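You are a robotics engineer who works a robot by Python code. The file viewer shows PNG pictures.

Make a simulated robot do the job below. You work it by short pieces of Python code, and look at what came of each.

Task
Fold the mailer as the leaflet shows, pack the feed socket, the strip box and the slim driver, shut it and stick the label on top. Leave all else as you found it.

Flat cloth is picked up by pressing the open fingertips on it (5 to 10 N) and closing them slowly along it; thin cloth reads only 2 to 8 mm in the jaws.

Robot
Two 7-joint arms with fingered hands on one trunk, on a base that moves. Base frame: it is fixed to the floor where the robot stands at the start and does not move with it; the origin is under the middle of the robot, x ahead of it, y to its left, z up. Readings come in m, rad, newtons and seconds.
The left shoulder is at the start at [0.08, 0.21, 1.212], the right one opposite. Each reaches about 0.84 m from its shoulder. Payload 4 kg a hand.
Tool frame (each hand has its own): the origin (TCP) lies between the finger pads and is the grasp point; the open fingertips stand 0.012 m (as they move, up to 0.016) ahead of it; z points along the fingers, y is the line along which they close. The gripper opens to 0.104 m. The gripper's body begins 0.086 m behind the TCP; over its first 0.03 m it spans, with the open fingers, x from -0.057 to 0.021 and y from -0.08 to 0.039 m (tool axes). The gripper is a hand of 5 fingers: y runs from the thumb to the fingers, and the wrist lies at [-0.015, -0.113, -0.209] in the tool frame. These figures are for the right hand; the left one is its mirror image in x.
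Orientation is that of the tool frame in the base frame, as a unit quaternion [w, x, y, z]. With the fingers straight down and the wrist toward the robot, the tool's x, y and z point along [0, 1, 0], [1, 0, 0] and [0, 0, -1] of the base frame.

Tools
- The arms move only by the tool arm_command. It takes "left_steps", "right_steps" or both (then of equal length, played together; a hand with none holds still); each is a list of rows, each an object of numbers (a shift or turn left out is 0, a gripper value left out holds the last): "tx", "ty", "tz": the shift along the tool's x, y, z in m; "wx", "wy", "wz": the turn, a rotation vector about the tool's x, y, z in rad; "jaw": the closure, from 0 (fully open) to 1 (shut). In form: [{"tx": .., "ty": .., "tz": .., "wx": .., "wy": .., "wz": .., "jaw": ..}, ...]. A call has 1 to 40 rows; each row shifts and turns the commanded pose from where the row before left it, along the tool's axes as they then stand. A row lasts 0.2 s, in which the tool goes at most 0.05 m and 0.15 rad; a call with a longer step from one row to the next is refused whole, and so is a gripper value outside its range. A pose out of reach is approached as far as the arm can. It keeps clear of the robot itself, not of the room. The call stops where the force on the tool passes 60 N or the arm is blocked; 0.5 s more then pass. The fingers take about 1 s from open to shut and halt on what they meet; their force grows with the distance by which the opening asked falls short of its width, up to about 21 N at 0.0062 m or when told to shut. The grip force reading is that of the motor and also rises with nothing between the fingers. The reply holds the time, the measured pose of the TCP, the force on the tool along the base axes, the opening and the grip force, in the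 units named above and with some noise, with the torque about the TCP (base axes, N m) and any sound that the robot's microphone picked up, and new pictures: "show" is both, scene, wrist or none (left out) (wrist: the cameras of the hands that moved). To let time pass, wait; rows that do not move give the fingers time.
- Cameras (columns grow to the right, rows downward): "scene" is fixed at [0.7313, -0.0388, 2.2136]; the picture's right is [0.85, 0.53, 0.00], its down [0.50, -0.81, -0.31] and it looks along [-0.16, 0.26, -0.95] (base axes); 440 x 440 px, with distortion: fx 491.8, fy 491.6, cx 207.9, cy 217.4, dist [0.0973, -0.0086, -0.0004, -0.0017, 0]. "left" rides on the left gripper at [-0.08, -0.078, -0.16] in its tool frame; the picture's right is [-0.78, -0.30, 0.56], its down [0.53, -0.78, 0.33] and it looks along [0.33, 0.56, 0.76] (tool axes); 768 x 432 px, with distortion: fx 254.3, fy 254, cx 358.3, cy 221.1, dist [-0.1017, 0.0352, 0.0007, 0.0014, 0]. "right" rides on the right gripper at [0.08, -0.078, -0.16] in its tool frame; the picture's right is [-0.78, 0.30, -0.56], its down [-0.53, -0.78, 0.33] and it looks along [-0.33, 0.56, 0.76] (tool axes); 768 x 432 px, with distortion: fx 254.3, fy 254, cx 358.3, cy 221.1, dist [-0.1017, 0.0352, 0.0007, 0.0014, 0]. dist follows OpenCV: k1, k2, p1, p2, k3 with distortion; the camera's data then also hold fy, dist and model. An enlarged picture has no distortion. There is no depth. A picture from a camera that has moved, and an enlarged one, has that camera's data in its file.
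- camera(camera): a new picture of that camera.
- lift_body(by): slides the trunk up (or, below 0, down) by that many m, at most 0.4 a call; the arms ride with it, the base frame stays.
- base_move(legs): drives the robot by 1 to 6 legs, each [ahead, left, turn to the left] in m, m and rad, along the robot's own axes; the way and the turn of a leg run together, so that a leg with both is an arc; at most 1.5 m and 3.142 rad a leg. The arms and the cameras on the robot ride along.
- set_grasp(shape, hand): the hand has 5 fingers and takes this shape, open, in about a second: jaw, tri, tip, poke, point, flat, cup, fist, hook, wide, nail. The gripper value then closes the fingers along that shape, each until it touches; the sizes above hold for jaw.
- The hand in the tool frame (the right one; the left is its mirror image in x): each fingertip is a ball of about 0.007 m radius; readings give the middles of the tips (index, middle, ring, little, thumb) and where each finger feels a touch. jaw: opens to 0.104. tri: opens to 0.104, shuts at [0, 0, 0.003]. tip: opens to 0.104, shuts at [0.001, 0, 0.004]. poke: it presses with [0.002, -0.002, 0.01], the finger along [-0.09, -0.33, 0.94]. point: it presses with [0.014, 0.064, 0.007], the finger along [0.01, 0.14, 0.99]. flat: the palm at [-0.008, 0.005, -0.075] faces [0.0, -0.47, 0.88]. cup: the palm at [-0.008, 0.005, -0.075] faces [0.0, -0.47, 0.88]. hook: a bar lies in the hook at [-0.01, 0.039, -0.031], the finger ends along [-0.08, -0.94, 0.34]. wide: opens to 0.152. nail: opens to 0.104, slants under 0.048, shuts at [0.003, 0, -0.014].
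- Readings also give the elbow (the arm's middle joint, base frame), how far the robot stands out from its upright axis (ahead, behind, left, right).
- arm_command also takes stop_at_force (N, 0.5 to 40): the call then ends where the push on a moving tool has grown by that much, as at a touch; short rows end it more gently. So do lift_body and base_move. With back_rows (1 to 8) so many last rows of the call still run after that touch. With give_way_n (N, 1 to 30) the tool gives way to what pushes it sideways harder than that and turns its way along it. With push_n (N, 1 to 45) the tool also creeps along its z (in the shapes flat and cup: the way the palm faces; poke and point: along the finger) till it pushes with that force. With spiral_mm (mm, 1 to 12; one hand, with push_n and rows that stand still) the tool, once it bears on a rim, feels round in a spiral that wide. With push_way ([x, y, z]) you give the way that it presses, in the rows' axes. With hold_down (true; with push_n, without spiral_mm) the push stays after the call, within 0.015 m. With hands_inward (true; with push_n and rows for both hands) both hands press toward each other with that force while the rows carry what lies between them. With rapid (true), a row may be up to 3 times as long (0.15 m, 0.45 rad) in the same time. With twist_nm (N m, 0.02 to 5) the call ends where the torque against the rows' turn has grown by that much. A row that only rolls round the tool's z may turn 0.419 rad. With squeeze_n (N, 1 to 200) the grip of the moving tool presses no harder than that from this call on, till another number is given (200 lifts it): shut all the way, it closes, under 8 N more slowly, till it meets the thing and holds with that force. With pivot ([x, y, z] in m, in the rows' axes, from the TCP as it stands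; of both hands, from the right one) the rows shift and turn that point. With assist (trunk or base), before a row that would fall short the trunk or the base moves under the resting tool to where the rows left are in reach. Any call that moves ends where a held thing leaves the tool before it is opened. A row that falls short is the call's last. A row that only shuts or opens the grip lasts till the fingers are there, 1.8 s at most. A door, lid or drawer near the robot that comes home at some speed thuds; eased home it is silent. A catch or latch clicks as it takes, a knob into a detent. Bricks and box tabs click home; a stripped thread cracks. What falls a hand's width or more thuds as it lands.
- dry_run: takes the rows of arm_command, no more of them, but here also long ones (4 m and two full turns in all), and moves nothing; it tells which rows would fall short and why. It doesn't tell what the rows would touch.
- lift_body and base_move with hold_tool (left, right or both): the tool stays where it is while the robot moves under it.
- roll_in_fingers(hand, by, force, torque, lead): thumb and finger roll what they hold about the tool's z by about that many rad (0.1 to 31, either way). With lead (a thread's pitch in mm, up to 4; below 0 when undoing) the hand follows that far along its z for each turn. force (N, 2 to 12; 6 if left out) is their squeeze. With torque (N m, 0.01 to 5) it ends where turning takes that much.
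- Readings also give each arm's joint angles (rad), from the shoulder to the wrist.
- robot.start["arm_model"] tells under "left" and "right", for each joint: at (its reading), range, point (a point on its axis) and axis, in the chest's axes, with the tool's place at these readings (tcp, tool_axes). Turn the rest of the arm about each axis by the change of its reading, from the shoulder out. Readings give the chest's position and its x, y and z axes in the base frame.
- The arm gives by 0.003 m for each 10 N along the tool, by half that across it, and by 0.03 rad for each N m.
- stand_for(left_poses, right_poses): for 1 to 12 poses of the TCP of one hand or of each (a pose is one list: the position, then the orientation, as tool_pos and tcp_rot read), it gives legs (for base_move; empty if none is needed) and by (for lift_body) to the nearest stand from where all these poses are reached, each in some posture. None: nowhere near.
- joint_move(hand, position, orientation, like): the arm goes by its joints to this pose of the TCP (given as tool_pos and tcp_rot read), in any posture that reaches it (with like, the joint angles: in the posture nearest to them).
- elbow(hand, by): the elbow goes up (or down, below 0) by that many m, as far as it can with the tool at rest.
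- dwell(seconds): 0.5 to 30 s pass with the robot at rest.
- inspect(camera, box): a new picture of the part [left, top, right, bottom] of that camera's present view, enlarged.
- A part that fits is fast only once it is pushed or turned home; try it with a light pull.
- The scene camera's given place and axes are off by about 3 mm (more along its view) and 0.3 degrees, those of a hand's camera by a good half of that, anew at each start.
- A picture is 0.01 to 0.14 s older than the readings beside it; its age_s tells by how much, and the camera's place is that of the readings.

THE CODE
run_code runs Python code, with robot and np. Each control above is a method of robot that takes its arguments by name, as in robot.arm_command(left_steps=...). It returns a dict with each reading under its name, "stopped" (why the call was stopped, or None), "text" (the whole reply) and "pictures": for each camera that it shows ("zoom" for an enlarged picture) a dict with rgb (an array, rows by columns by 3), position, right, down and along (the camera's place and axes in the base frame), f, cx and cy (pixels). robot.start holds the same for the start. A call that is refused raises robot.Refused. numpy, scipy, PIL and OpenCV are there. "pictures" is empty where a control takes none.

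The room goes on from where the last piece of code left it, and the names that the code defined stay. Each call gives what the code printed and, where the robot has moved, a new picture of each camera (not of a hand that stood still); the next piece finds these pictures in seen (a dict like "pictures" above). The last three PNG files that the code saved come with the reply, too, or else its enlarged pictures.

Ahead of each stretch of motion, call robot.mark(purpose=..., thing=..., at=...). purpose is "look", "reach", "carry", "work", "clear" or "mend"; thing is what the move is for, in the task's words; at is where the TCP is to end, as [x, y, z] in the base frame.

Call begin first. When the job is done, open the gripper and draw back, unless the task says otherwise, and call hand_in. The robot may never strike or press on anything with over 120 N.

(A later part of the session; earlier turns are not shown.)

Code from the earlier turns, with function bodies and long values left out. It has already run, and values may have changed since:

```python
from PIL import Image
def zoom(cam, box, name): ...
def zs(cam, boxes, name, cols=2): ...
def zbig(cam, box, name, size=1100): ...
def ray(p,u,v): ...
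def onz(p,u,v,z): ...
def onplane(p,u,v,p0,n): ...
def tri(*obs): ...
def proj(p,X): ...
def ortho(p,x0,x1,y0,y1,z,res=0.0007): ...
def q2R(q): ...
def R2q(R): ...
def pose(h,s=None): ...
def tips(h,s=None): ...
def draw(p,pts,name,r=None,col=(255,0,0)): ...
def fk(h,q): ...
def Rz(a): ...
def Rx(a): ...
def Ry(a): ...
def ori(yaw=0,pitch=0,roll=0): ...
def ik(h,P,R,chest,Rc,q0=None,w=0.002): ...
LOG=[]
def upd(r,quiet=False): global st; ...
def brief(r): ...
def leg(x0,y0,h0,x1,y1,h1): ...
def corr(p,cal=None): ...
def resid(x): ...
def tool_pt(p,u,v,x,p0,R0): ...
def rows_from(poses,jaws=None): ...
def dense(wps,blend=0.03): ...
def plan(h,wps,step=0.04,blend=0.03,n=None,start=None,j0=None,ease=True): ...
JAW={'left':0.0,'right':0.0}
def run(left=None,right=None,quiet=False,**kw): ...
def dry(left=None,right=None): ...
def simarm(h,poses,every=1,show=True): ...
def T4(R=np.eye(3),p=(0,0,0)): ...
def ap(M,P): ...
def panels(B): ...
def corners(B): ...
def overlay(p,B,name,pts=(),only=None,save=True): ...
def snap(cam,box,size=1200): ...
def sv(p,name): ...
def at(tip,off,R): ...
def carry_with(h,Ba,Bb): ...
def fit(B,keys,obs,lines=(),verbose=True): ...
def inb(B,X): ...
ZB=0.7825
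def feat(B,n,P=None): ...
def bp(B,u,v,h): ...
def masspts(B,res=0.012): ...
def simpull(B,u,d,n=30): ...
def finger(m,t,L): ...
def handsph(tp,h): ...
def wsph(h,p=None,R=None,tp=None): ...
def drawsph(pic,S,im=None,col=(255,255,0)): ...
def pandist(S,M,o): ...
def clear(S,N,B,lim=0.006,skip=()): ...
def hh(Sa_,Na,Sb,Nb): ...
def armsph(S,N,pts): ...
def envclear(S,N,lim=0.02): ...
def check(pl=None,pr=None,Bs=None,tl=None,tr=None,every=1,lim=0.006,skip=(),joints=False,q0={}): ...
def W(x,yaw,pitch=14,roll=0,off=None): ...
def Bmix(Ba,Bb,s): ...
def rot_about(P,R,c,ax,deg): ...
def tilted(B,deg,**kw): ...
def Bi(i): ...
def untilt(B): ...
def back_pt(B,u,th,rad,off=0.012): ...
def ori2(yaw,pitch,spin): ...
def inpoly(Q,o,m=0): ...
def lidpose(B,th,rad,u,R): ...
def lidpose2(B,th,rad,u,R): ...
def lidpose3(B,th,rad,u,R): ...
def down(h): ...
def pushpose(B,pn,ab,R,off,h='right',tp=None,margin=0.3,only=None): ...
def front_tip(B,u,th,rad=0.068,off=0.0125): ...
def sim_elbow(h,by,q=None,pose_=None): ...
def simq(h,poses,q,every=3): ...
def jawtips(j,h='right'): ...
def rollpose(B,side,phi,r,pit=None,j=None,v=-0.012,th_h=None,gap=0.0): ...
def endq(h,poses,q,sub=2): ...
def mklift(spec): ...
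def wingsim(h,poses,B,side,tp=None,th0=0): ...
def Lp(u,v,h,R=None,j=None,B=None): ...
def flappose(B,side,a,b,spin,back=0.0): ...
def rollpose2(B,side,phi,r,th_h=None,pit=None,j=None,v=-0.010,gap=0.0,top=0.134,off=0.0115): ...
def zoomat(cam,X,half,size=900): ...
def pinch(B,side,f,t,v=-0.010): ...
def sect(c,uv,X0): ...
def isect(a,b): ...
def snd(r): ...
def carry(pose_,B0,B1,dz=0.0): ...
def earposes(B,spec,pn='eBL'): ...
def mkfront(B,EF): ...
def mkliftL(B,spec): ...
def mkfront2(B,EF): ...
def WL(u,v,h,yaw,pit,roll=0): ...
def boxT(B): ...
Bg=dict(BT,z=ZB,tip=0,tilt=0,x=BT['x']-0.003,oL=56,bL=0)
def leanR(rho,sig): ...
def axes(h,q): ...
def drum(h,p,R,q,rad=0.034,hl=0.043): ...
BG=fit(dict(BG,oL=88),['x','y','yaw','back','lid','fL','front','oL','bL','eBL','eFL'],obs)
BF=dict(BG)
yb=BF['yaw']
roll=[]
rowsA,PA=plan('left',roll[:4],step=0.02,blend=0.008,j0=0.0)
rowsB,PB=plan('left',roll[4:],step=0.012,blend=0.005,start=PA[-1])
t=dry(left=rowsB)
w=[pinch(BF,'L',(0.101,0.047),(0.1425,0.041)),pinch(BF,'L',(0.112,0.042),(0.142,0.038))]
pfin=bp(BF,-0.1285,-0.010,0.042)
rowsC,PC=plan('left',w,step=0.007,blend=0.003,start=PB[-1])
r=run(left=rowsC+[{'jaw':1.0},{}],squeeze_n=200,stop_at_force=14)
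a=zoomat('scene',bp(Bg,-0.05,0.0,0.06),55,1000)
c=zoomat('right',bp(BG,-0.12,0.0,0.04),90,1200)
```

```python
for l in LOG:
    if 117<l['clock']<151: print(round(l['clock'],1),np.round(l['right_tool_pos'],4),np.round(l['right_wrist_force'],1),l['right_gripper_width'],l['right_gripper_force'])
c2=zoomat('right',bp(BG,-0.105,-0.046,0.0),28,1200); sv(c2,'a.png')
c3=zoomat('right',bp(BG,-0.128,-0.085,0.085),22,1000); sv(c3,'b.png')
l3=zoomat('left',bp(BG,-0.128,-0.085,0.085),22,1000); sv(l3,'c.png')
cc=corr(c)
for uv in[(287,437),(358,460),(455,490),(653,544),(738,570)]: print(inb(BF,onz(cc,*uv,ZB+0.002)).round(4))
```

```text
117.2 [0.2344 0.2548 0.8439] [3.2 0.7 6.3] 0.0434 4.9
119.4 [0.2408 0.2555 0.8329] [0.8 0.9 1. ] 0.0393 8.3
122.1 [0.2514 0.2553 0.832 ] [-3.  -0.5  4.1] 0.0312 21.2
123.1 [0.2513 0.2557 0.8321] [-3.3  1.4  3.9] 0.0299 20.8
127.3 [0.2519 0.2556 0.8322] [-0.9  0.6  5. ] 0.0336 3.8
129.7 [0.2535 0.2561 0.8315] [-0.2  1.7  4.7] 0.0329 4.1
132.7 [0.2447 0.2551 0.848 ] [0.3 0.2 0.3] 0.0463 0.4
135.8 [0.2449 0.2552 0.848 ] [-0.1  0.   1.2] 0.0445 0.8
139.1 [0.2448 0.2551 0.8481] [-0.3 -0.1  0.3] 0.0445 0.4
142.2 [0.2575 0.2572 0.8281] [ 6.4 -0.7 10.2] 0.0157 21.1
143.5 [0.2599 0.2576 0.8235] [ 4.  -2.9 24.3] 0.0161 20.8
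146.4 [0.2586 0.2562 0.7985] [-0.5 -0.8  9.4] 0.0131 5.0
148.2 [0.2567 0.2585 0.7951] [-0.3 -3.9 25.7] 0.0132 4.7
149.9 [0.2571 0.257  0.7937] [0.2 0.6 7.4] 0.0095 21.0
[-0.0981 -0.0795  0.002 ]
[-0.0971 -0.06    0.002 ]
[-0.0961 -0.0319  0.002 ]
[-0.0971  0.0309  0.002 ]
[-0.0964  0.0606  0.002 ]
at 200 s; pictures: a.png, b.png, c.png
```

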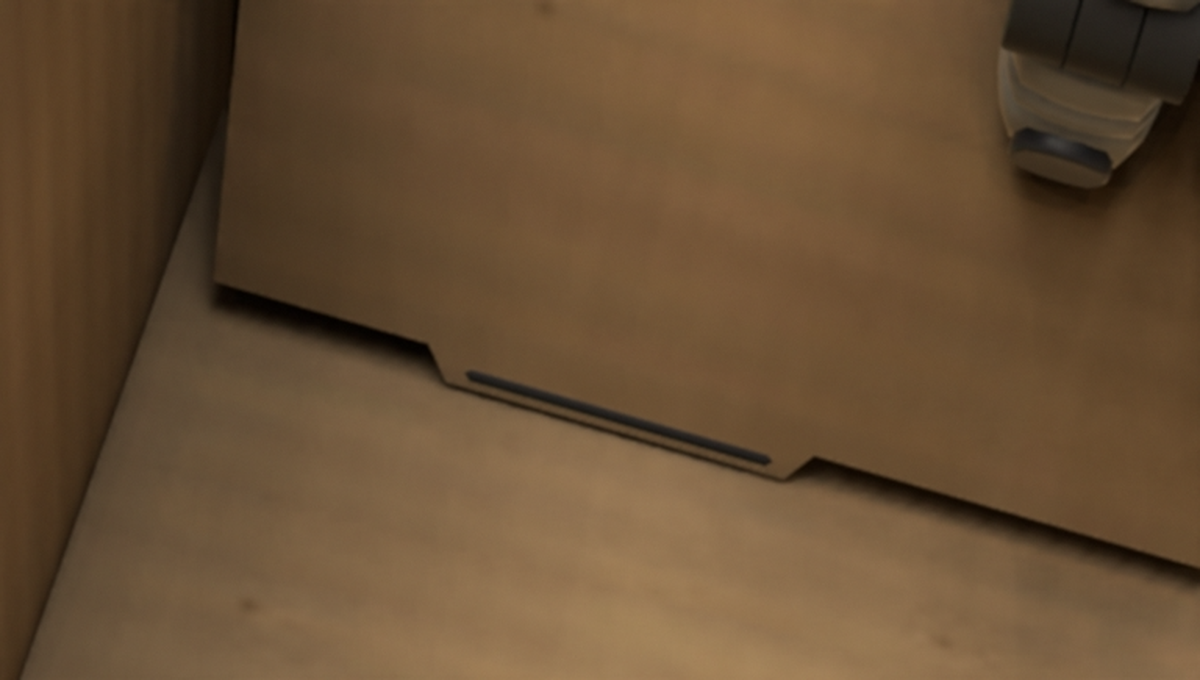

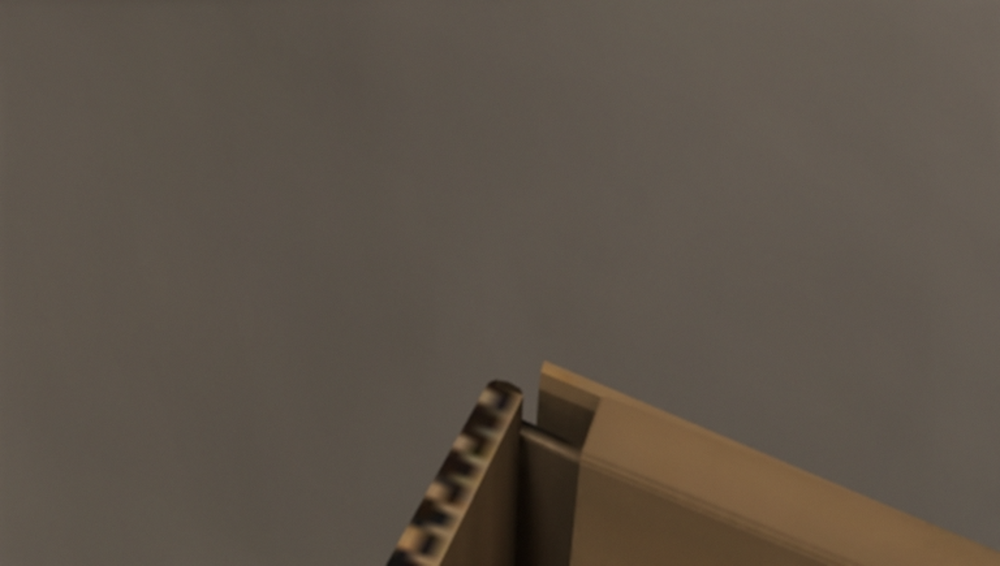

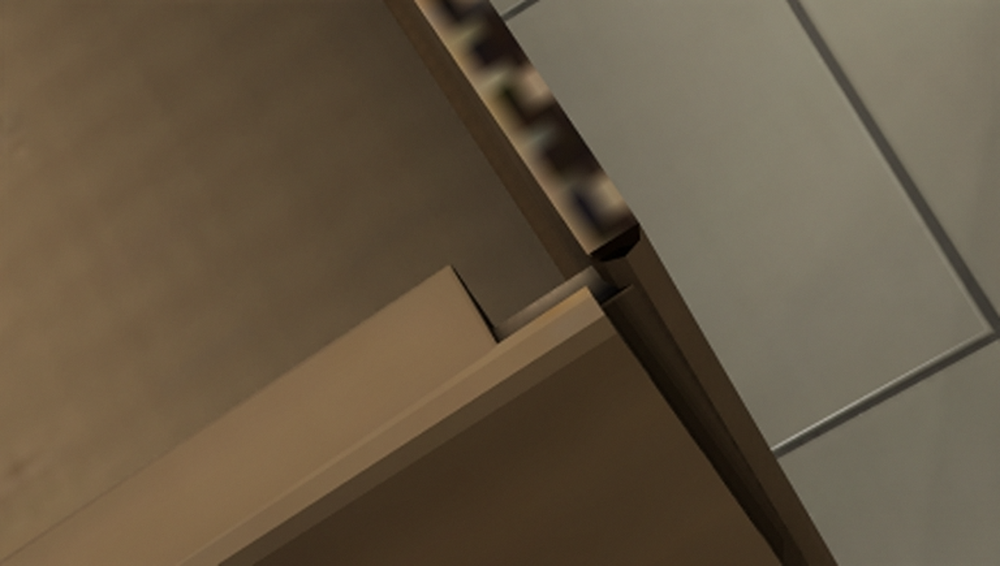

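```python
pc,Rcm=PC[-1]
thumb=pc+Rcm@np.array([0,-0.016,0.003])
ax=boxT(BF)[:3,1]
p1,R1=rot_about(pc,Rcm,thumb,ax,-7)
p1=p1+[0,0,0.004]
print(inb(BF,pc+Rcm@[0,0.016,0.003]),inb(BF,p1+R1@[0,0.016,0.003]))
assert (p1+R1@[0,0.016,0.003])[2]>(pc+Rcm@[0,0.016,0.003])[2]+0.006
rowsD,PD=plan('left',[(p1,R1)],n=4,start=PC[-1])
r=run(left=rowsD+[{}]*2); snd(r)
print(inb(BF,tips('left')).round(4))
c=zoomat('right',bp(BG,-0.12,0.0,0.04),90,1200); sv(c,'c.png')
c2=zoomat('right',bp(BG,-0.115,-0.046,0.0),28,1200); sv(c2,'a.png')
```

```text
[-0.1122 -0.01    0.0411] [-0.113 -0.01   0.049]
t=201.4 stopped=None
  l p=[0.1129, 0.2429, 0.8286] F=[-0.1, 0.2, 0.4] w=0.0227 g=21.2 elbow=[-0.0413, -0.0476, 1.0531]
  r p=[0.2619, 0.2713, 0.7974] F=[0.3, -1.2, 17.1] w=0.0423 g=0.1 elbow=[0.3334, 0.0279, 1.0679]
  > left_mean force: [0.11, 0.42, 0.07]
  > left_touch: [[-0.0064, 0.0128, 0.0036], [0.0097, 0.0133, 0.0031], [0.0288, 0.0135, -0.0001], [0.0424, 0.0114, -0.0122], [-0.0004, -0.0091, 0.001]]
  > right_mean force: [1.06, -0.46, 16.64]
  > right_still pressing with: 18
  > right_touch: [-, -, -, -, [-0.005, -0.0296, 0.0104]]
  > left joints allow a turn about the tool's z of: [1.92, -4.189]
[[-0.1104 -0.0172  0.0474]
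 [-0.1094 -0.001   0.0474]
 [-0.11    0.0177  0.0508]
 [-0.1131  0.0325  0.0617]
 [-0.1412 -0.0113  0.0422]]
at 201 s; pictures: scene, left, c.png, a.png
```

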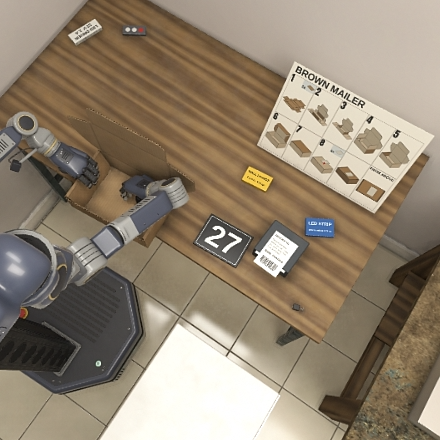

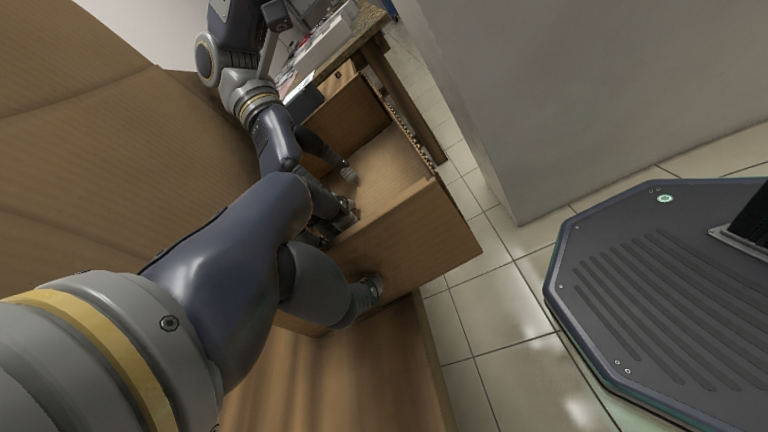

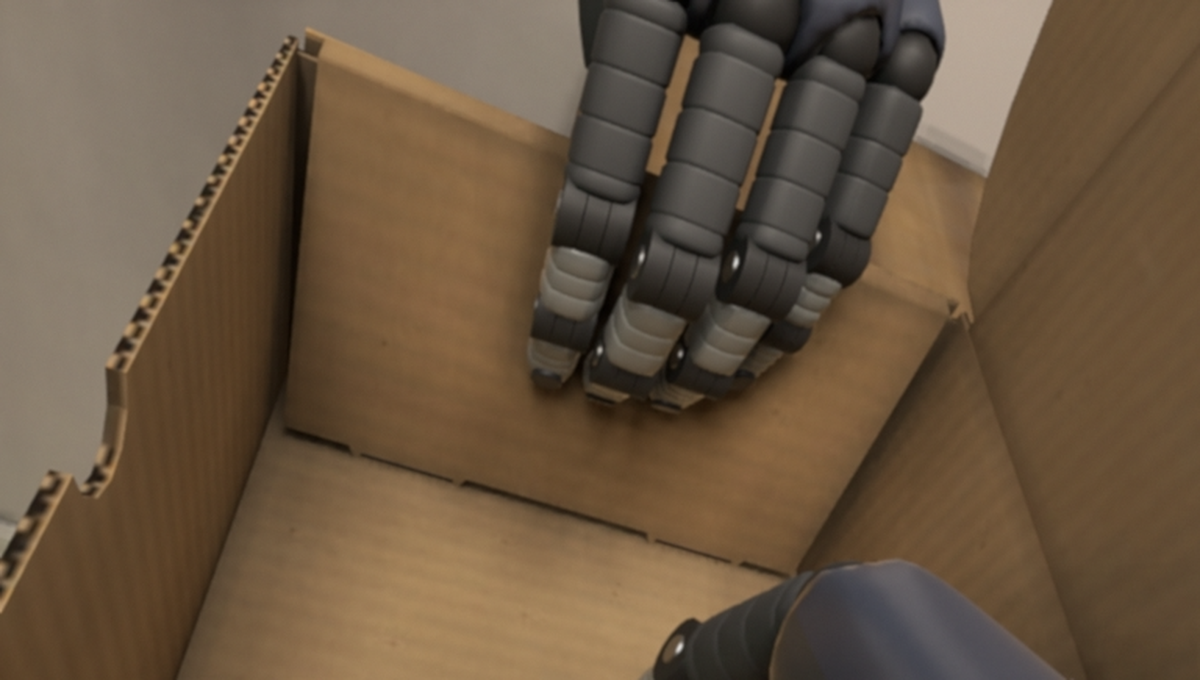

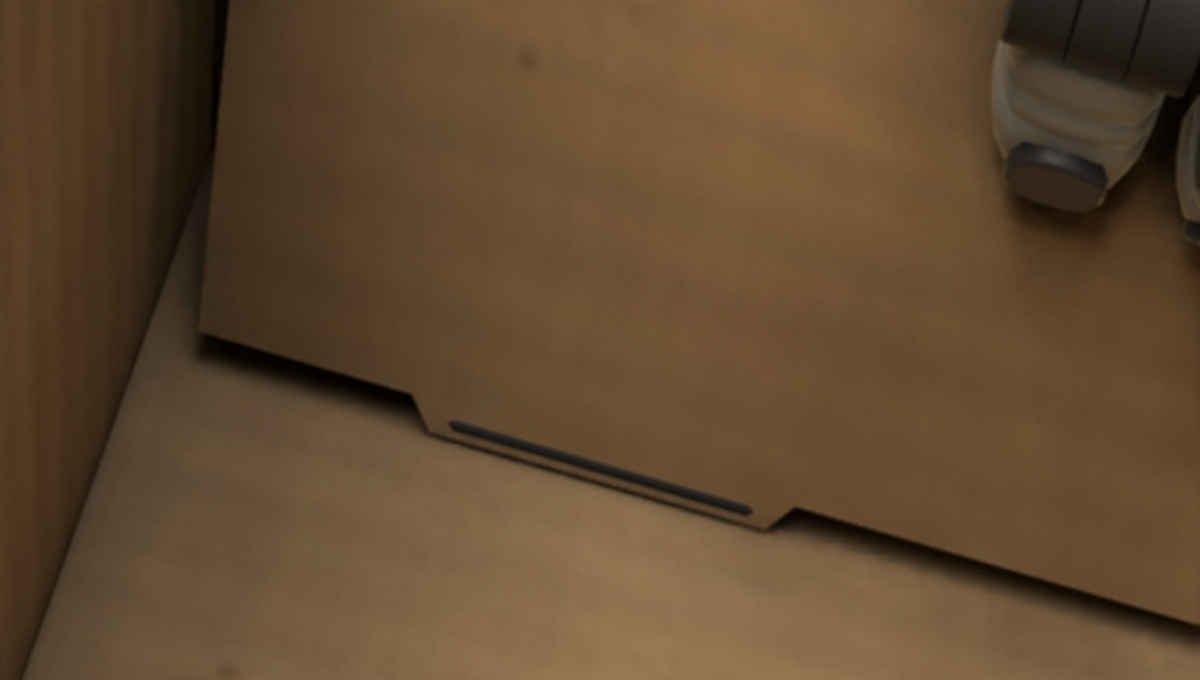

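```python
w=[pinch(BF,'L',(0.103,0.044),(0.1445,0.039)),pinch(BF,'L',(0.094,0.025),(0.1445,0.021))]
rows1,P1_=plan('left',w,step=0.008,blend=0.004,start=PD[-1],j0=0.78)
w2=[pinch(BF,'L',(0.105,0.026),(0.142,0.022))]
pfin=bp(BF,-0.1285,-0.010,0.026); w2.append((pfin,ori(-90+yb,8),0.94))
rows2,P2_=plan('left',w2,n=5,blend=0.003,start=P1_[-1],j0=w[-1][2])
print([round(x['jaw'],2) for x in rows1+rows2],[inb(BF,x[0]).round(4) for x in w+w2])
Bc=dict(BF,oL=90,bL=90,iL=70)
check(pl=[x[:2] for x in w+w2],Bs=Bc,tl=lambda i:jawtips((w+w2)[i][2],'left'),skip=('base',));
```

```text
[0.78, 0.77, 0.77, 0.76, 0.76, 0.75, 0.74, 0.71, 0.68, 0.67, 0.66, 0.69, 0.76, 0.83, 0.91, 0.94] [array([-0.1237, -0.01  ,  0.0455]), array([-0.1191, -0.01  ,  0.027 ]), array([-0.1234, -0.01  ,  0.028 ]), array([-0.1285, -0.01  ,  0.026 ])]
0 mid-idx 46  | L: oL/thenar(out)2 oL/thumb(out)2 oL/thumbtip(out)2 bL/thenar(in)5 iL/idxtip(out)-6 iL/midtip(out)-6 iL/ringtip(out)-4 iL/littip(out)0   | R: back/palm(in)3 back/lit(in)5 lid/wrist(in)5 lid/palm(in)5 fR/wrist(in)-11 TABLE/ringtip 5 
1 ring-idx 33  | L: eFL/thenar(out)2 eFL/thumb(out)3 oL/thenar(out)-4 oL/thumb(out)-1 oL/thumbtip(out)2 bL/palm(out)2 bL/lit(out)2 bL/thenar(in)-0 iL/palm(out)1 iL/idx(out)5 iL/idxtip(out)-4 iL/midtip(out)-4 iL/ringtip(out)-2 iL/lit(out)0 iL/littip(out)2  
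2 ring-idx 41  | L: eFL/thenar(out)5 eFL/thumb(out)4 eFL/thumbtip(out)4 eBL/lit(in)6 oL/palm(in)5 oL/lit(in)5 oL/thenar(out)0 oL/thumb(out)-0 oL/thumbtip(out)-0 bL/palm(out)-1 bL/idx(out)2 bL/ring(out)5 bL/lit(out)-3 bL/thenar(in)3 iL/palm(out)-0 iL/idx(out)-1 iL/idxtip(out)-6 iL/mid(out)4 iL/midtip(out)-5 iL/ring(out)3 iL/ringtip(in)-6 iL/lit(out)-3 iL/littip(out)-8  
3 ring-idx 50  | L: eFL/idxtip(in)2 eFL/midtip(in)4 eFL/thumb(out)4 eFL/thumbtip(out)1 eBL/palm(in)5 eBL/midtip(in)1 eBL/ringtip(in)-1 eBL/lit(in)-1 eBL/littip(in)0 oL/palm(in)-0 oL/idx(in)2 oL/ring(in)6 oL/lit(in)-2 oL/thenar(out)3 oL/thumb(out)-1 oL/thumbtip(out)-3 bL/palm(out)-5 bL/idx(out)-6 bL/mid(out)0 bL/ring(out)-3 bL/lit(out)-7 iL/palm(out)-2 iL/idx(in)-9 iL/idxtip(in)-9 iL/mid(out)-9 iL/midtip(out)-9 iL/ring(out)-8 iL/ringtip(out)-8 iL/lit(out)-8 iL/littip(out)-8
at 201 s; pictures: none, as the robot has not moved
```

```python
robot.mark(purpose='work',thing='left side wall of the mailer (click the tabs home)',at=[float(x) for x in pfin])
r=run(left=rows1+rows2+[{'jaw':1.0},{}],stop_at_force=18); snd(r)
print(inb(BF,tips('left')).round(4))
c=zoomat('right',bp(BG,-0.12,0.0,0.04),90,1200); sv(c,'c.png')
c2=zoomat('right',bp(BG,-0.115,-0.046,0.0),28,1200); sv(c2,'a.png')
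```

```text
t=205.5 stopped=None
  l p=[0.1143, 0.2448, 0.8084] F=[2.3, 0.6, 0.9] w=0.0229 g=21.3 elbow=[-0.0436, -0.0404, 1.0506]
  r p=[0.2623, 0.2731, 0.797] F=[0.4, -1.3, 17.5] w=0.0423 g=0.1 elbow=[0.3327, 0.0278, 1.0655]
  > left_mean force: [2.5, 0.67, 0.39]
  > left_touch: [[-0.0064, 0.014, 0.0037], [0.0103, 0.014, 0.0046], [0.0269, 0.0148, 0.0002], [0.0423, 0.0131, -0.0121], [0.0006, -0.0105, 0.0034]]
  > right_mean force: [0.35, -1.2, 19.36]
  > right_still pressing with: 18
  > right_touch: [-, -, [-0.0303, 0.0281, 0.0079], -, [-0.0042, -0.0296, 0.0106]]
  > left joints allow a turn about the tool's z of: [1.92, -4.014]
[[-0.1062 -0.0156  0.025 ]
 [-0.1066  0.0019  0.0258]
 [-0.106   0.0175  0.0283]
 [-0.1092  0.0335  0.0398]
 [-0.1409 -0.0083  0.0213]]
at 206 s; pictures: scene, left, c.png, a.png
```

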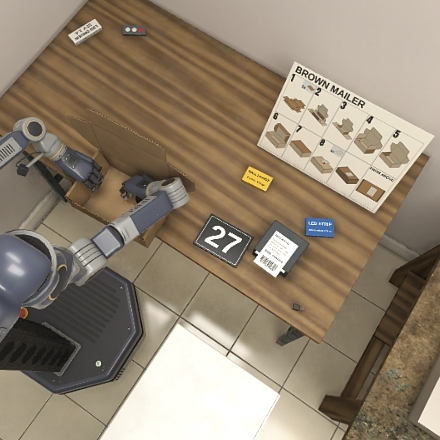

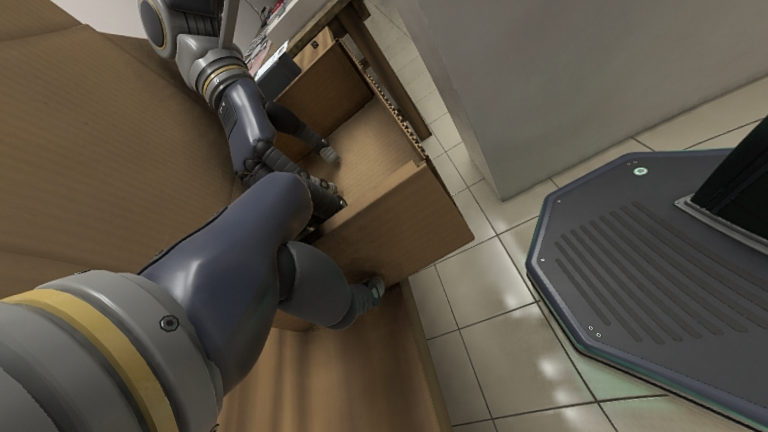

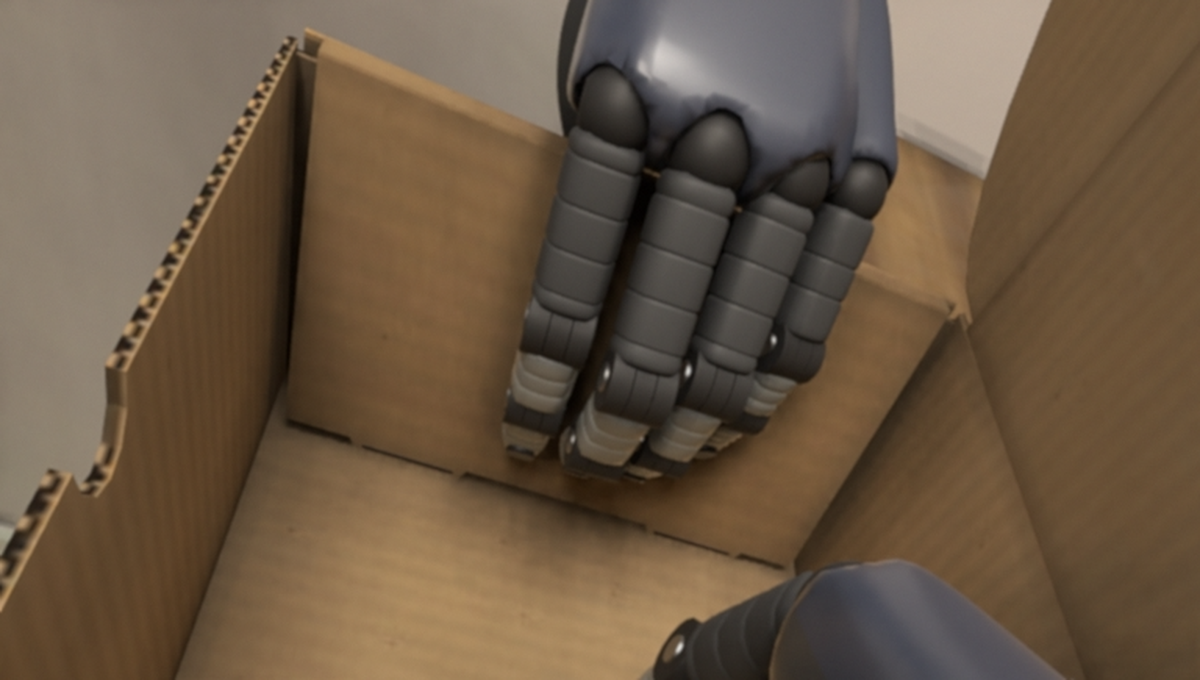

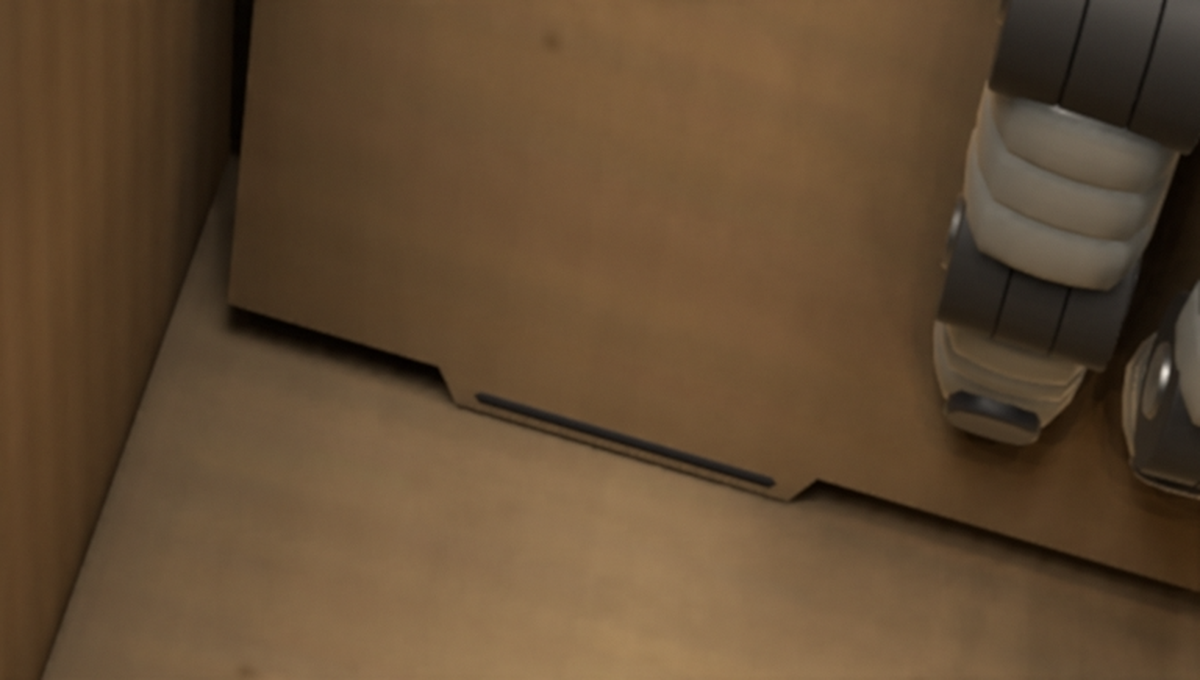

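```python
c3=zoomat('right',bp(BG,-0.128,-0.08,0.08),18,900); 
c4=zoomat('right',bp(BG,-0.128,0.082,0.08),18,900); 
l3=zoomat('left',bp(BG,-0.128,-0.08,0.085),18,900); 
s3=zoomat('scene',bp(BG,-0.128,-0.08,0.07),14,800); s4=zoomat('scene',bp(BG,-0.128,0.08,0.07),14,800)
Image.fromarray(np.vstack([c3['rgb'],c4['rgb']])).save('a.png'); sv(l3,'b.png'); Image.fromarray(np.hstack([s3['rgb'][:780],s4['rgb'][:780]])).save('c.png')
cc=corr(c)
for uv in[(289,421),(360,446),(452,474),(652,532),(732,556)]: print(inb(BF,onz(cc,*uv,ZB+0.002)).round(4))
```

```text
[-0.1046 -0.0805  0.002 ]
[-0.103  -0.0606  0.002 ]
[-0.1025 -0.0338  0.002 ]
[-0.1026  0.0303  0.002 ]
[-0.1023  0.0585  0.002 ]
at 206 s; pictures: a.png, b.png, c.png
```

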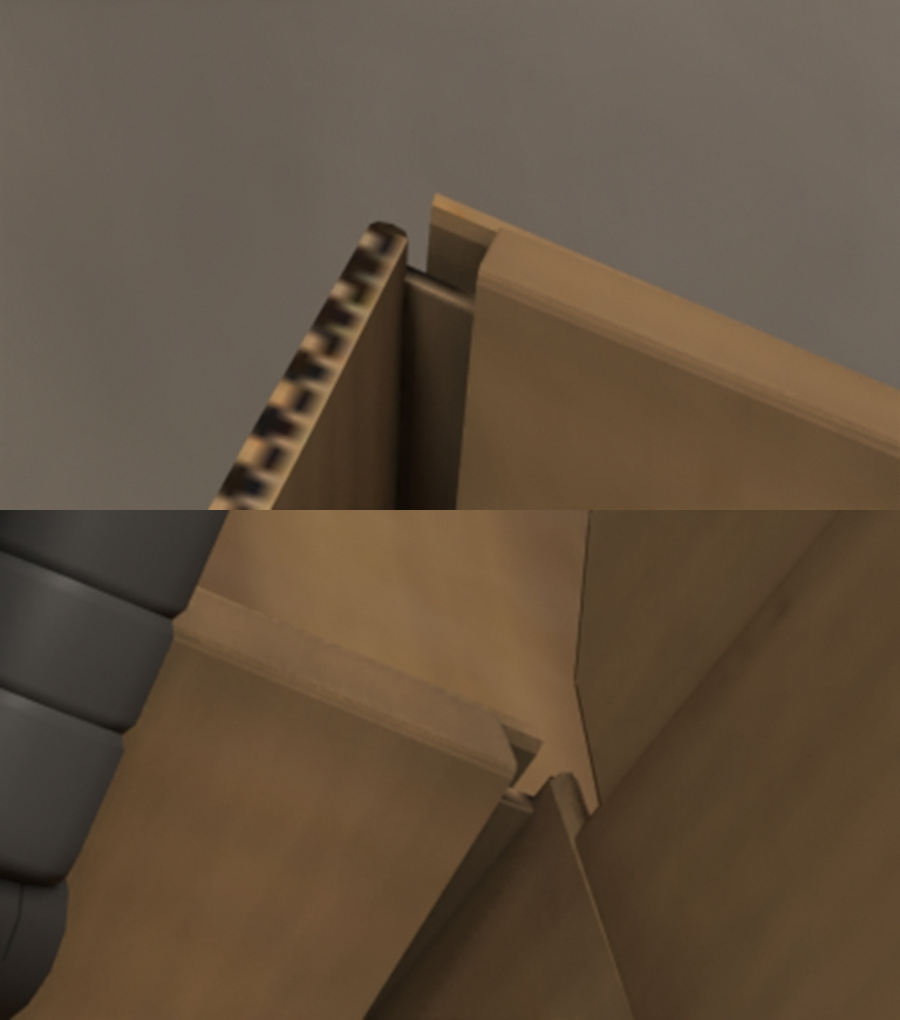

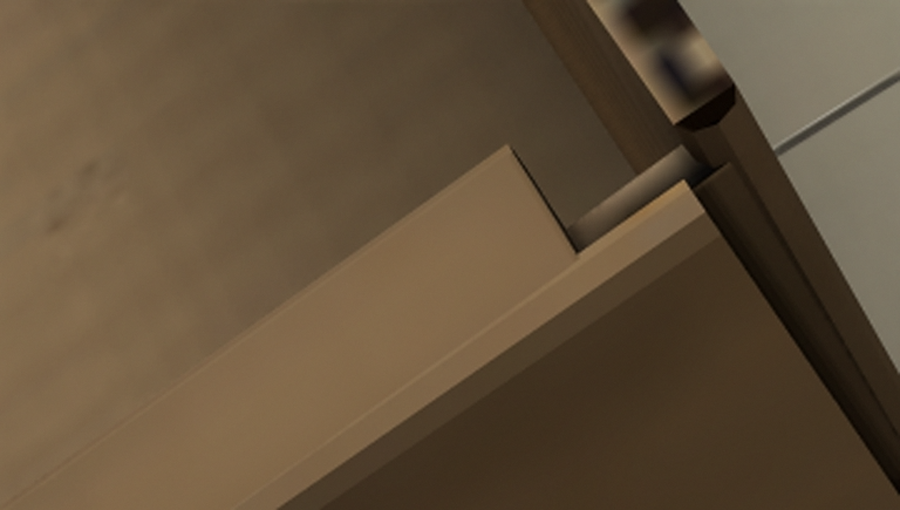

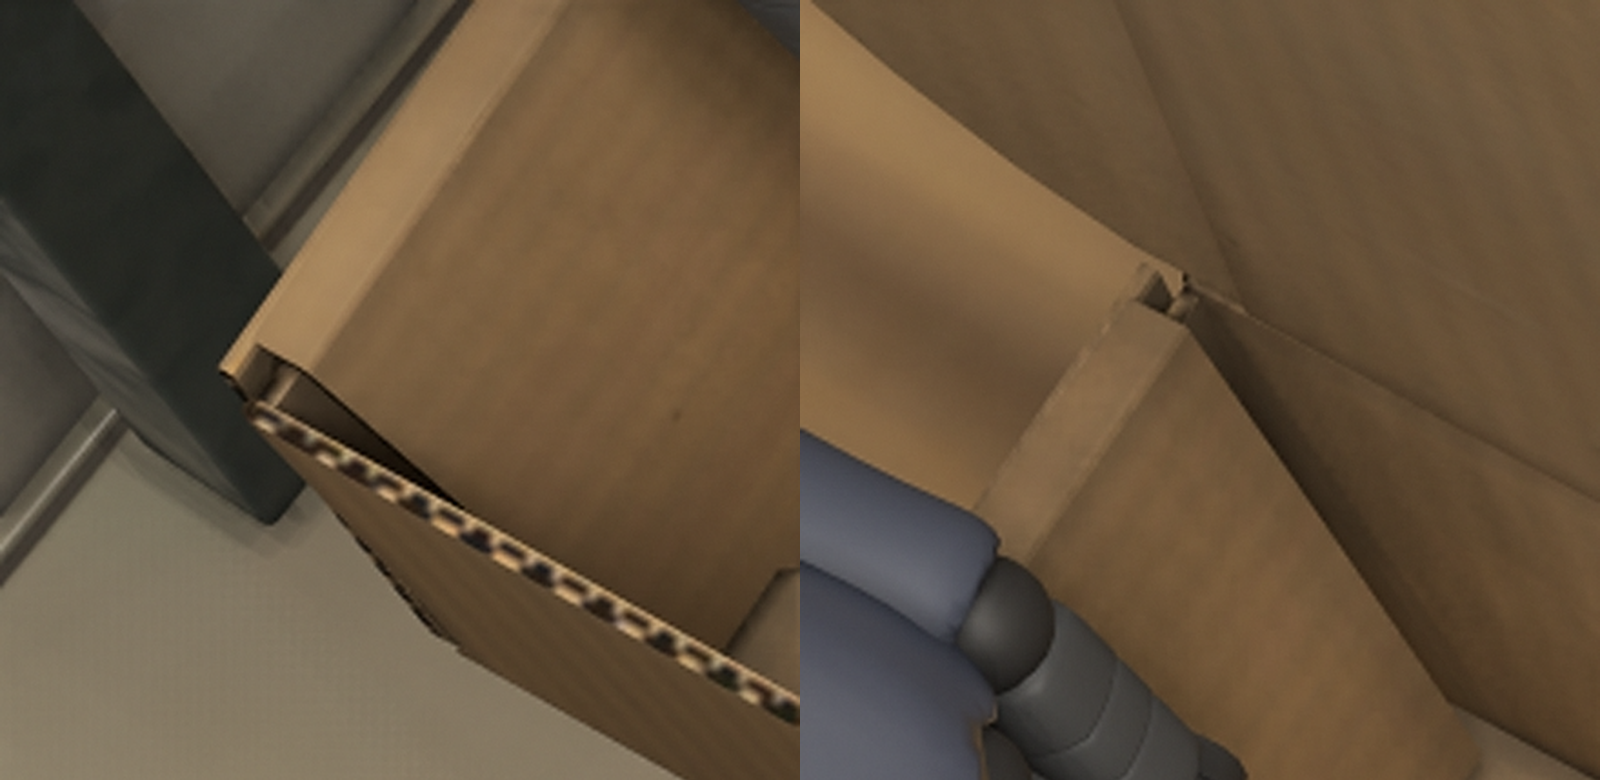

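```python
pc,Rcm=P2_[-1]
p1=pc+boxT(BF)[:3,:3]@np.array([-0.007,0,0.003])
rowsD,PD=plan('left',[(p1,Rcm)],n=4,start=P2_[-1])
r=run(left=rowsD+[{}]*2,stop_at_force=14); snd(r)
print(inb(BF,tips('left')).round(4))
c=zoomat('right',bp(BG,-0.12,0.0,0.04),90,1200); sv(c,'c.png')
c2=zoomat('right',bp(BG,-0.115,-0.046,0.0),28,1200); sv(c2,'a.png')
```

```text
t=207.5 stopped=None
  l p=[0.1081, 0.2429, 0.809] F=[5.4, 1.8, 0.2] w=0.0185 g=20.5 elbow=[-0.0462, -0.0466, 1.0523]
  r p=[0.2611, 0.2715, 0.7979] F=[-2.1, -1.1, 19.5] w=0.0408 g=0.0 elbow=[0.3327, 0.0278, 1.0655]
  > left_mean force: [5.96, 0.93, -1.09]
  > left_touch: [[-0.0061, 0.0138, 0.0037], [0.0118, 0.0127, 0.0022], [0.027, 0.0135, 0.0], [0.0425, 0.0122, -0.0113], [0.0003, -0.0076, 0.0033]]
  > right_mean force: [-2.46, -1.53, 16.98]
  > right_still pressing with: 18
  > right_touch: [-, -, [-0.0306, 0.0281, 0.0082], -, [-0.0048, -0.0292, 0.0106]]
  > left joints allow a turn about the tool's z of: [1.92, -4.014]
[[-0.1151 -0.0169  0.0248]
 [-0.1137  0.0005  0.0265]
 [-0.1149  0.0165  0.0288]
 [-0.1166  0.0318  0.0404]
 [-0.1445 -0.0106  0.0225]]
at 208 s; pictures: scene, left, c.png, a.png
```

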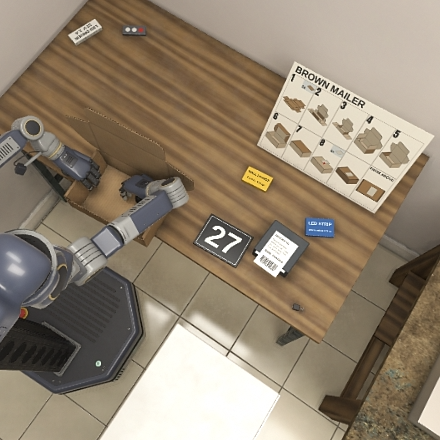

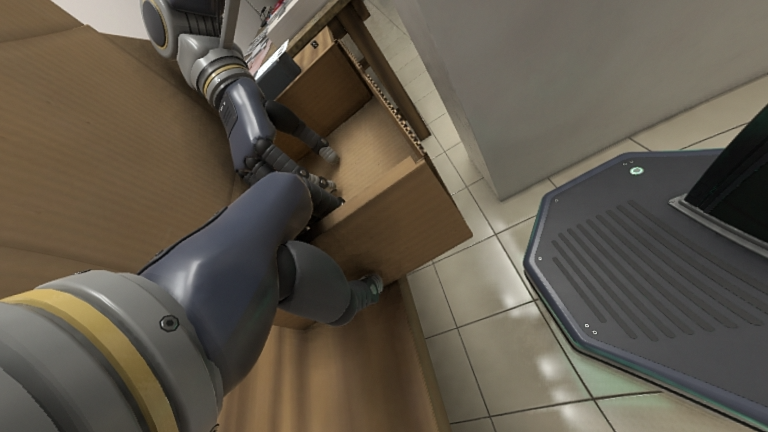

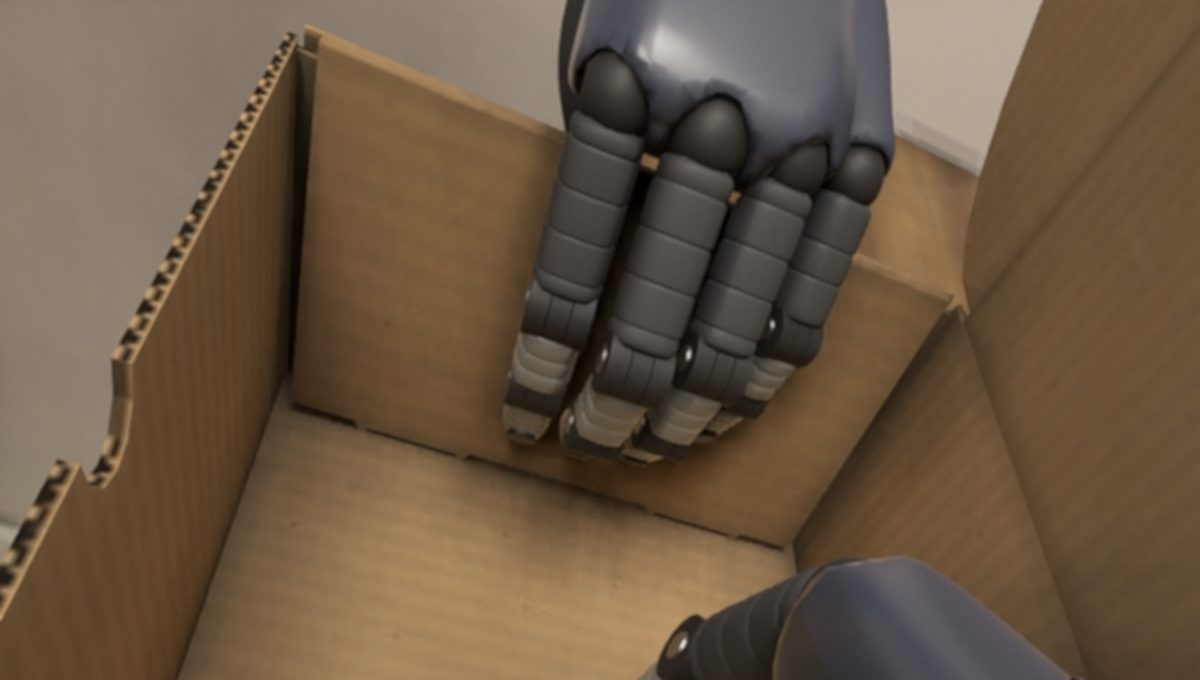

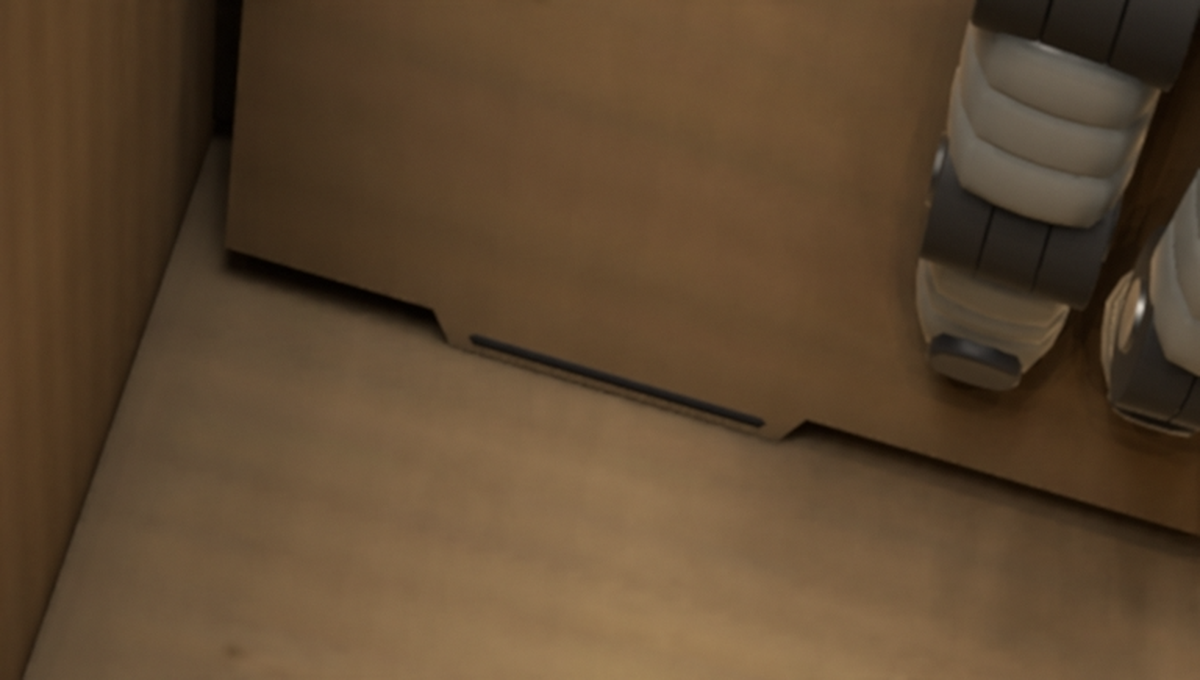

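```python
pc,Rcm=PD[-1]
p1=pc+boxT(BF)[:3,:3]@np.array([-0.007,0,0.002])
rowsD,PD=plan('left',[(p1,Rcm)],n=4,start=PD[-1])
r=run(left=rowsD+[{}]*2,stop_at_force=12); snd(r)
print(inb(BF,tips('left')).round(4))
c=zoomat('right',bp(BG,-0.12,0.0,0.04),90,1200); sv(c,'c.png')
c2=zoomat('right',bp(BG,-0.115,-0.046,0.0),28,1200); sv(c2,'a.png')
```

```text
t=209.4 stopped=None
  l p=[0.1014, 0.2431, 0.8094] F=[6.6, 1.8, -3.4] w=0.0144 g=21.2 elbow=[-0.0445, -0.0443, 1.0502]
  r p=[0.2596, 0.2725, 0.7974] F=[-5.7, -1.8, 16.8] w=0.0425 g=0.1 elbow=[0.3311, 0.0274, 1.0647]
  > left_mean force: [7.31, 1.36, -4.01]
  > left_touch: [[-0.0069, 0.0093, 0.0029], [0.011, 0.0099, 0.0027], [0.0272, 0.0107, -0.0006], [0.0416, 0.0107, -0.0132], [0.0001, -0.0042, 0.0012]]
  > right_mean force: [-5.15, -1.35, 17.49]
  > right_still pressing with: 18
  > right_touch: [-, -, [-0.0307, 0.0274, 0.0085], -, [-0.0048, -0.0293, 0.0101]]
  > left joints allow a turn about the tool's z of: [1.92, -4.014]
[[-0.1241 -0.0171  0.0254]
 [-0.1237  0.0009  0.0266]
 [-0.1232  0.0171  0.0295]
 [-0.1252  0.0321  0.0419]
 [-0.1478 -0.01    0.0238]]
at 209 s; pictures: scene, left, c.png, a.png
```

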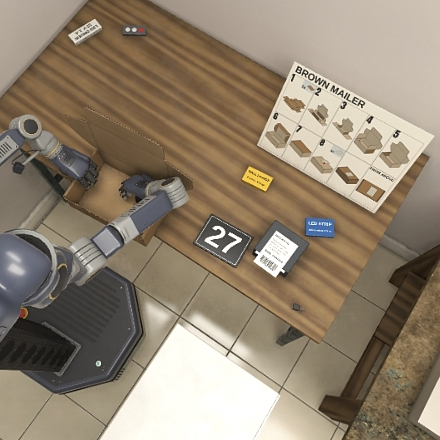

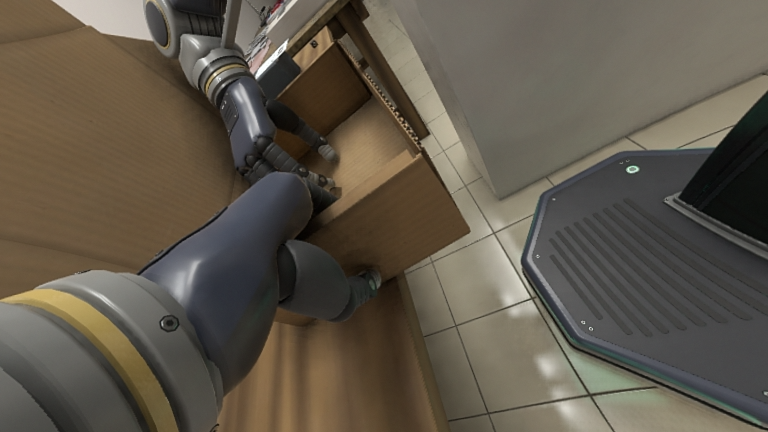

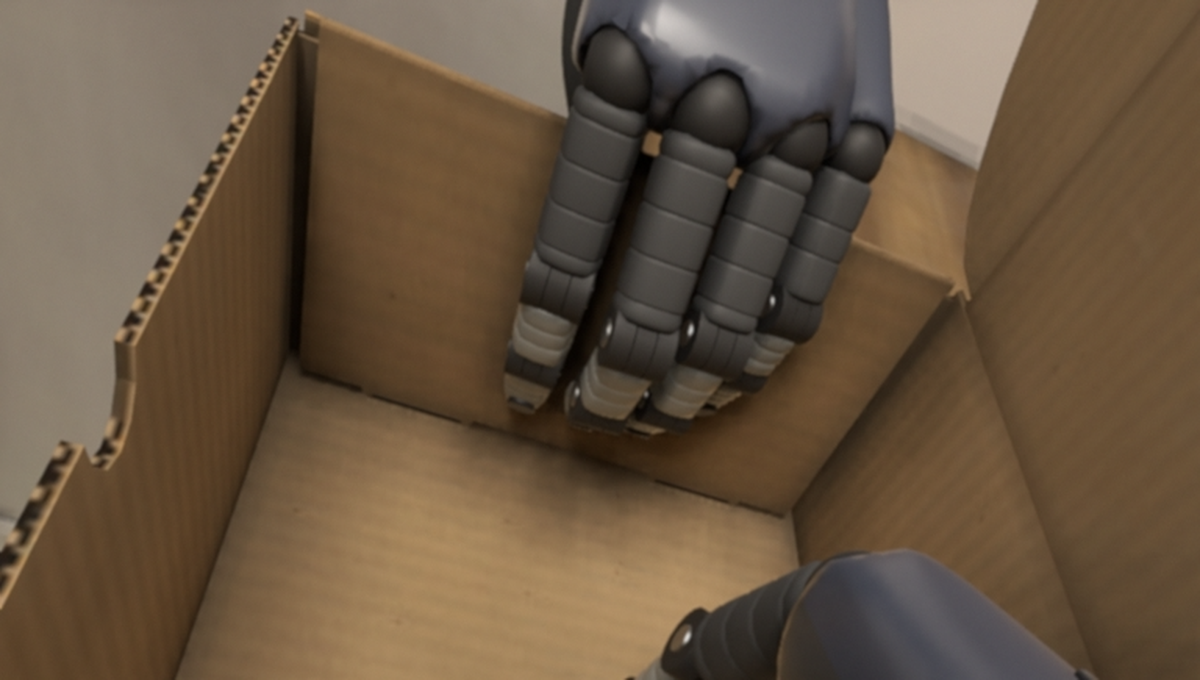

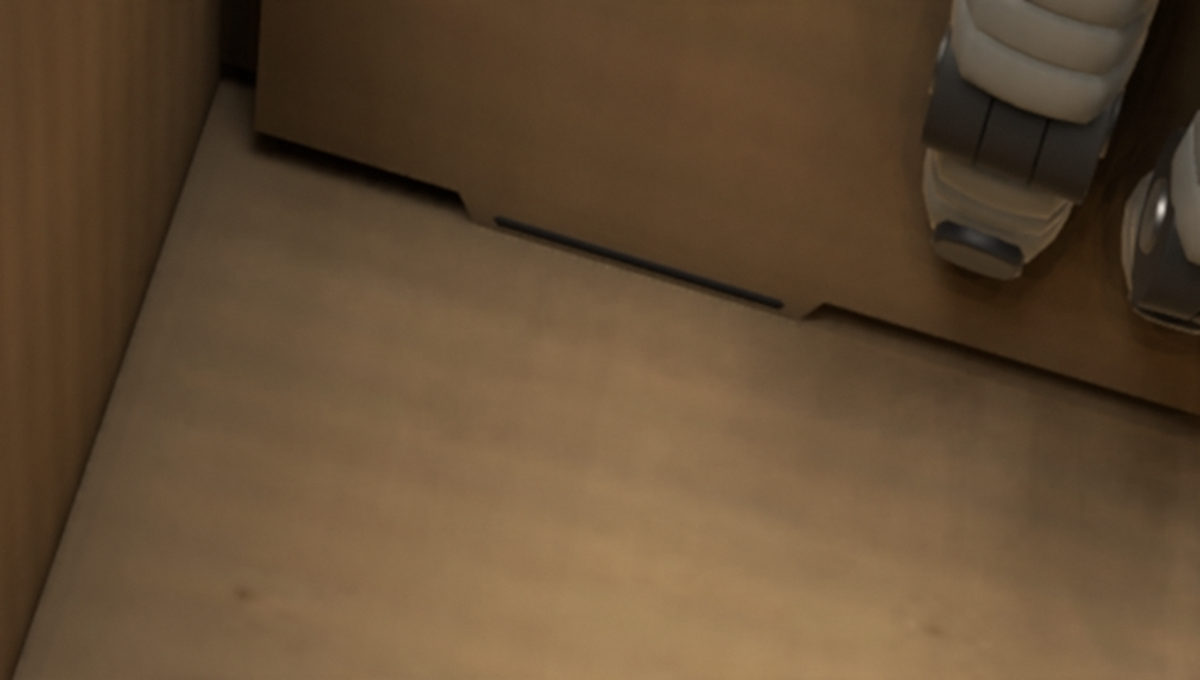

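```python
pc,Rcm=PD[-1]
p1=pc+boxT(BF)[:3,:3]@np.array([-0.006,0,-0.001])
rowsD,PD=plan('left',[(p1,Rcm)],n=3,start=PD[-1])
r=run(left=rowsD+[{}]*2,stop_at_force=12); snd(r)
print(inb(BF,tips('left')).round(4))
c=zoomat('right',bp(BG,-0.12,0.0,0.04),90,1200); sv(c,'c.png')
c2=zoomat('right',bp(BG,-0.125,-0.046,0.0),28,1200); sv(c2,'a.png')
```

```text
t=211.1 stopped=None
  l p=[0.094, 0.2418, 0.8103] F=[1.2, 1.2, -3.0] w=0.0111 g=21.2 elbow=[-0.045, -0.0442, 1.0531]
  r p=[0.2623, 0.2721, 0.7953] F=[0.2, -1.6, 18.1] w=0.0392 g=1.4 elbow=[0.3333, 0.0284, 1.0647]
  > left_mean force: [4.75, 0.86, -2.46]
  > left_touch: [[-0.0049, 0.007, 0.0027], [0.0115, 0.0068, 0.0026], [0.0267, 0.0073, -0.0008], [0.0432, 0.0091, -0.013], [0.0011, -0.0032, 0.0016]]
  > right_mean force: [-1.48, -0.95, 16.95]
  > right_still pressing with: 18
  > right_touch: [-, [-0.015, 0.024, 0.011], [-0.0303, 0.03, 0.0071], -, [-0.0044, -0.0234, 0.0103]]
  > left joints allow a turn about the tool's z of: [1.92, -4.014]
[[-0.1356 -0.0157  0.026 ]
 [-0.134  -0.0005  0.0271]
 [-0.1338  0.0157  0.0293]
 [-0.1338  0.0321  0.0415]
 [-0.1547 -0.0098  0.0254]]
at 211 s; pictures: scene, left, c.png, a.png
```

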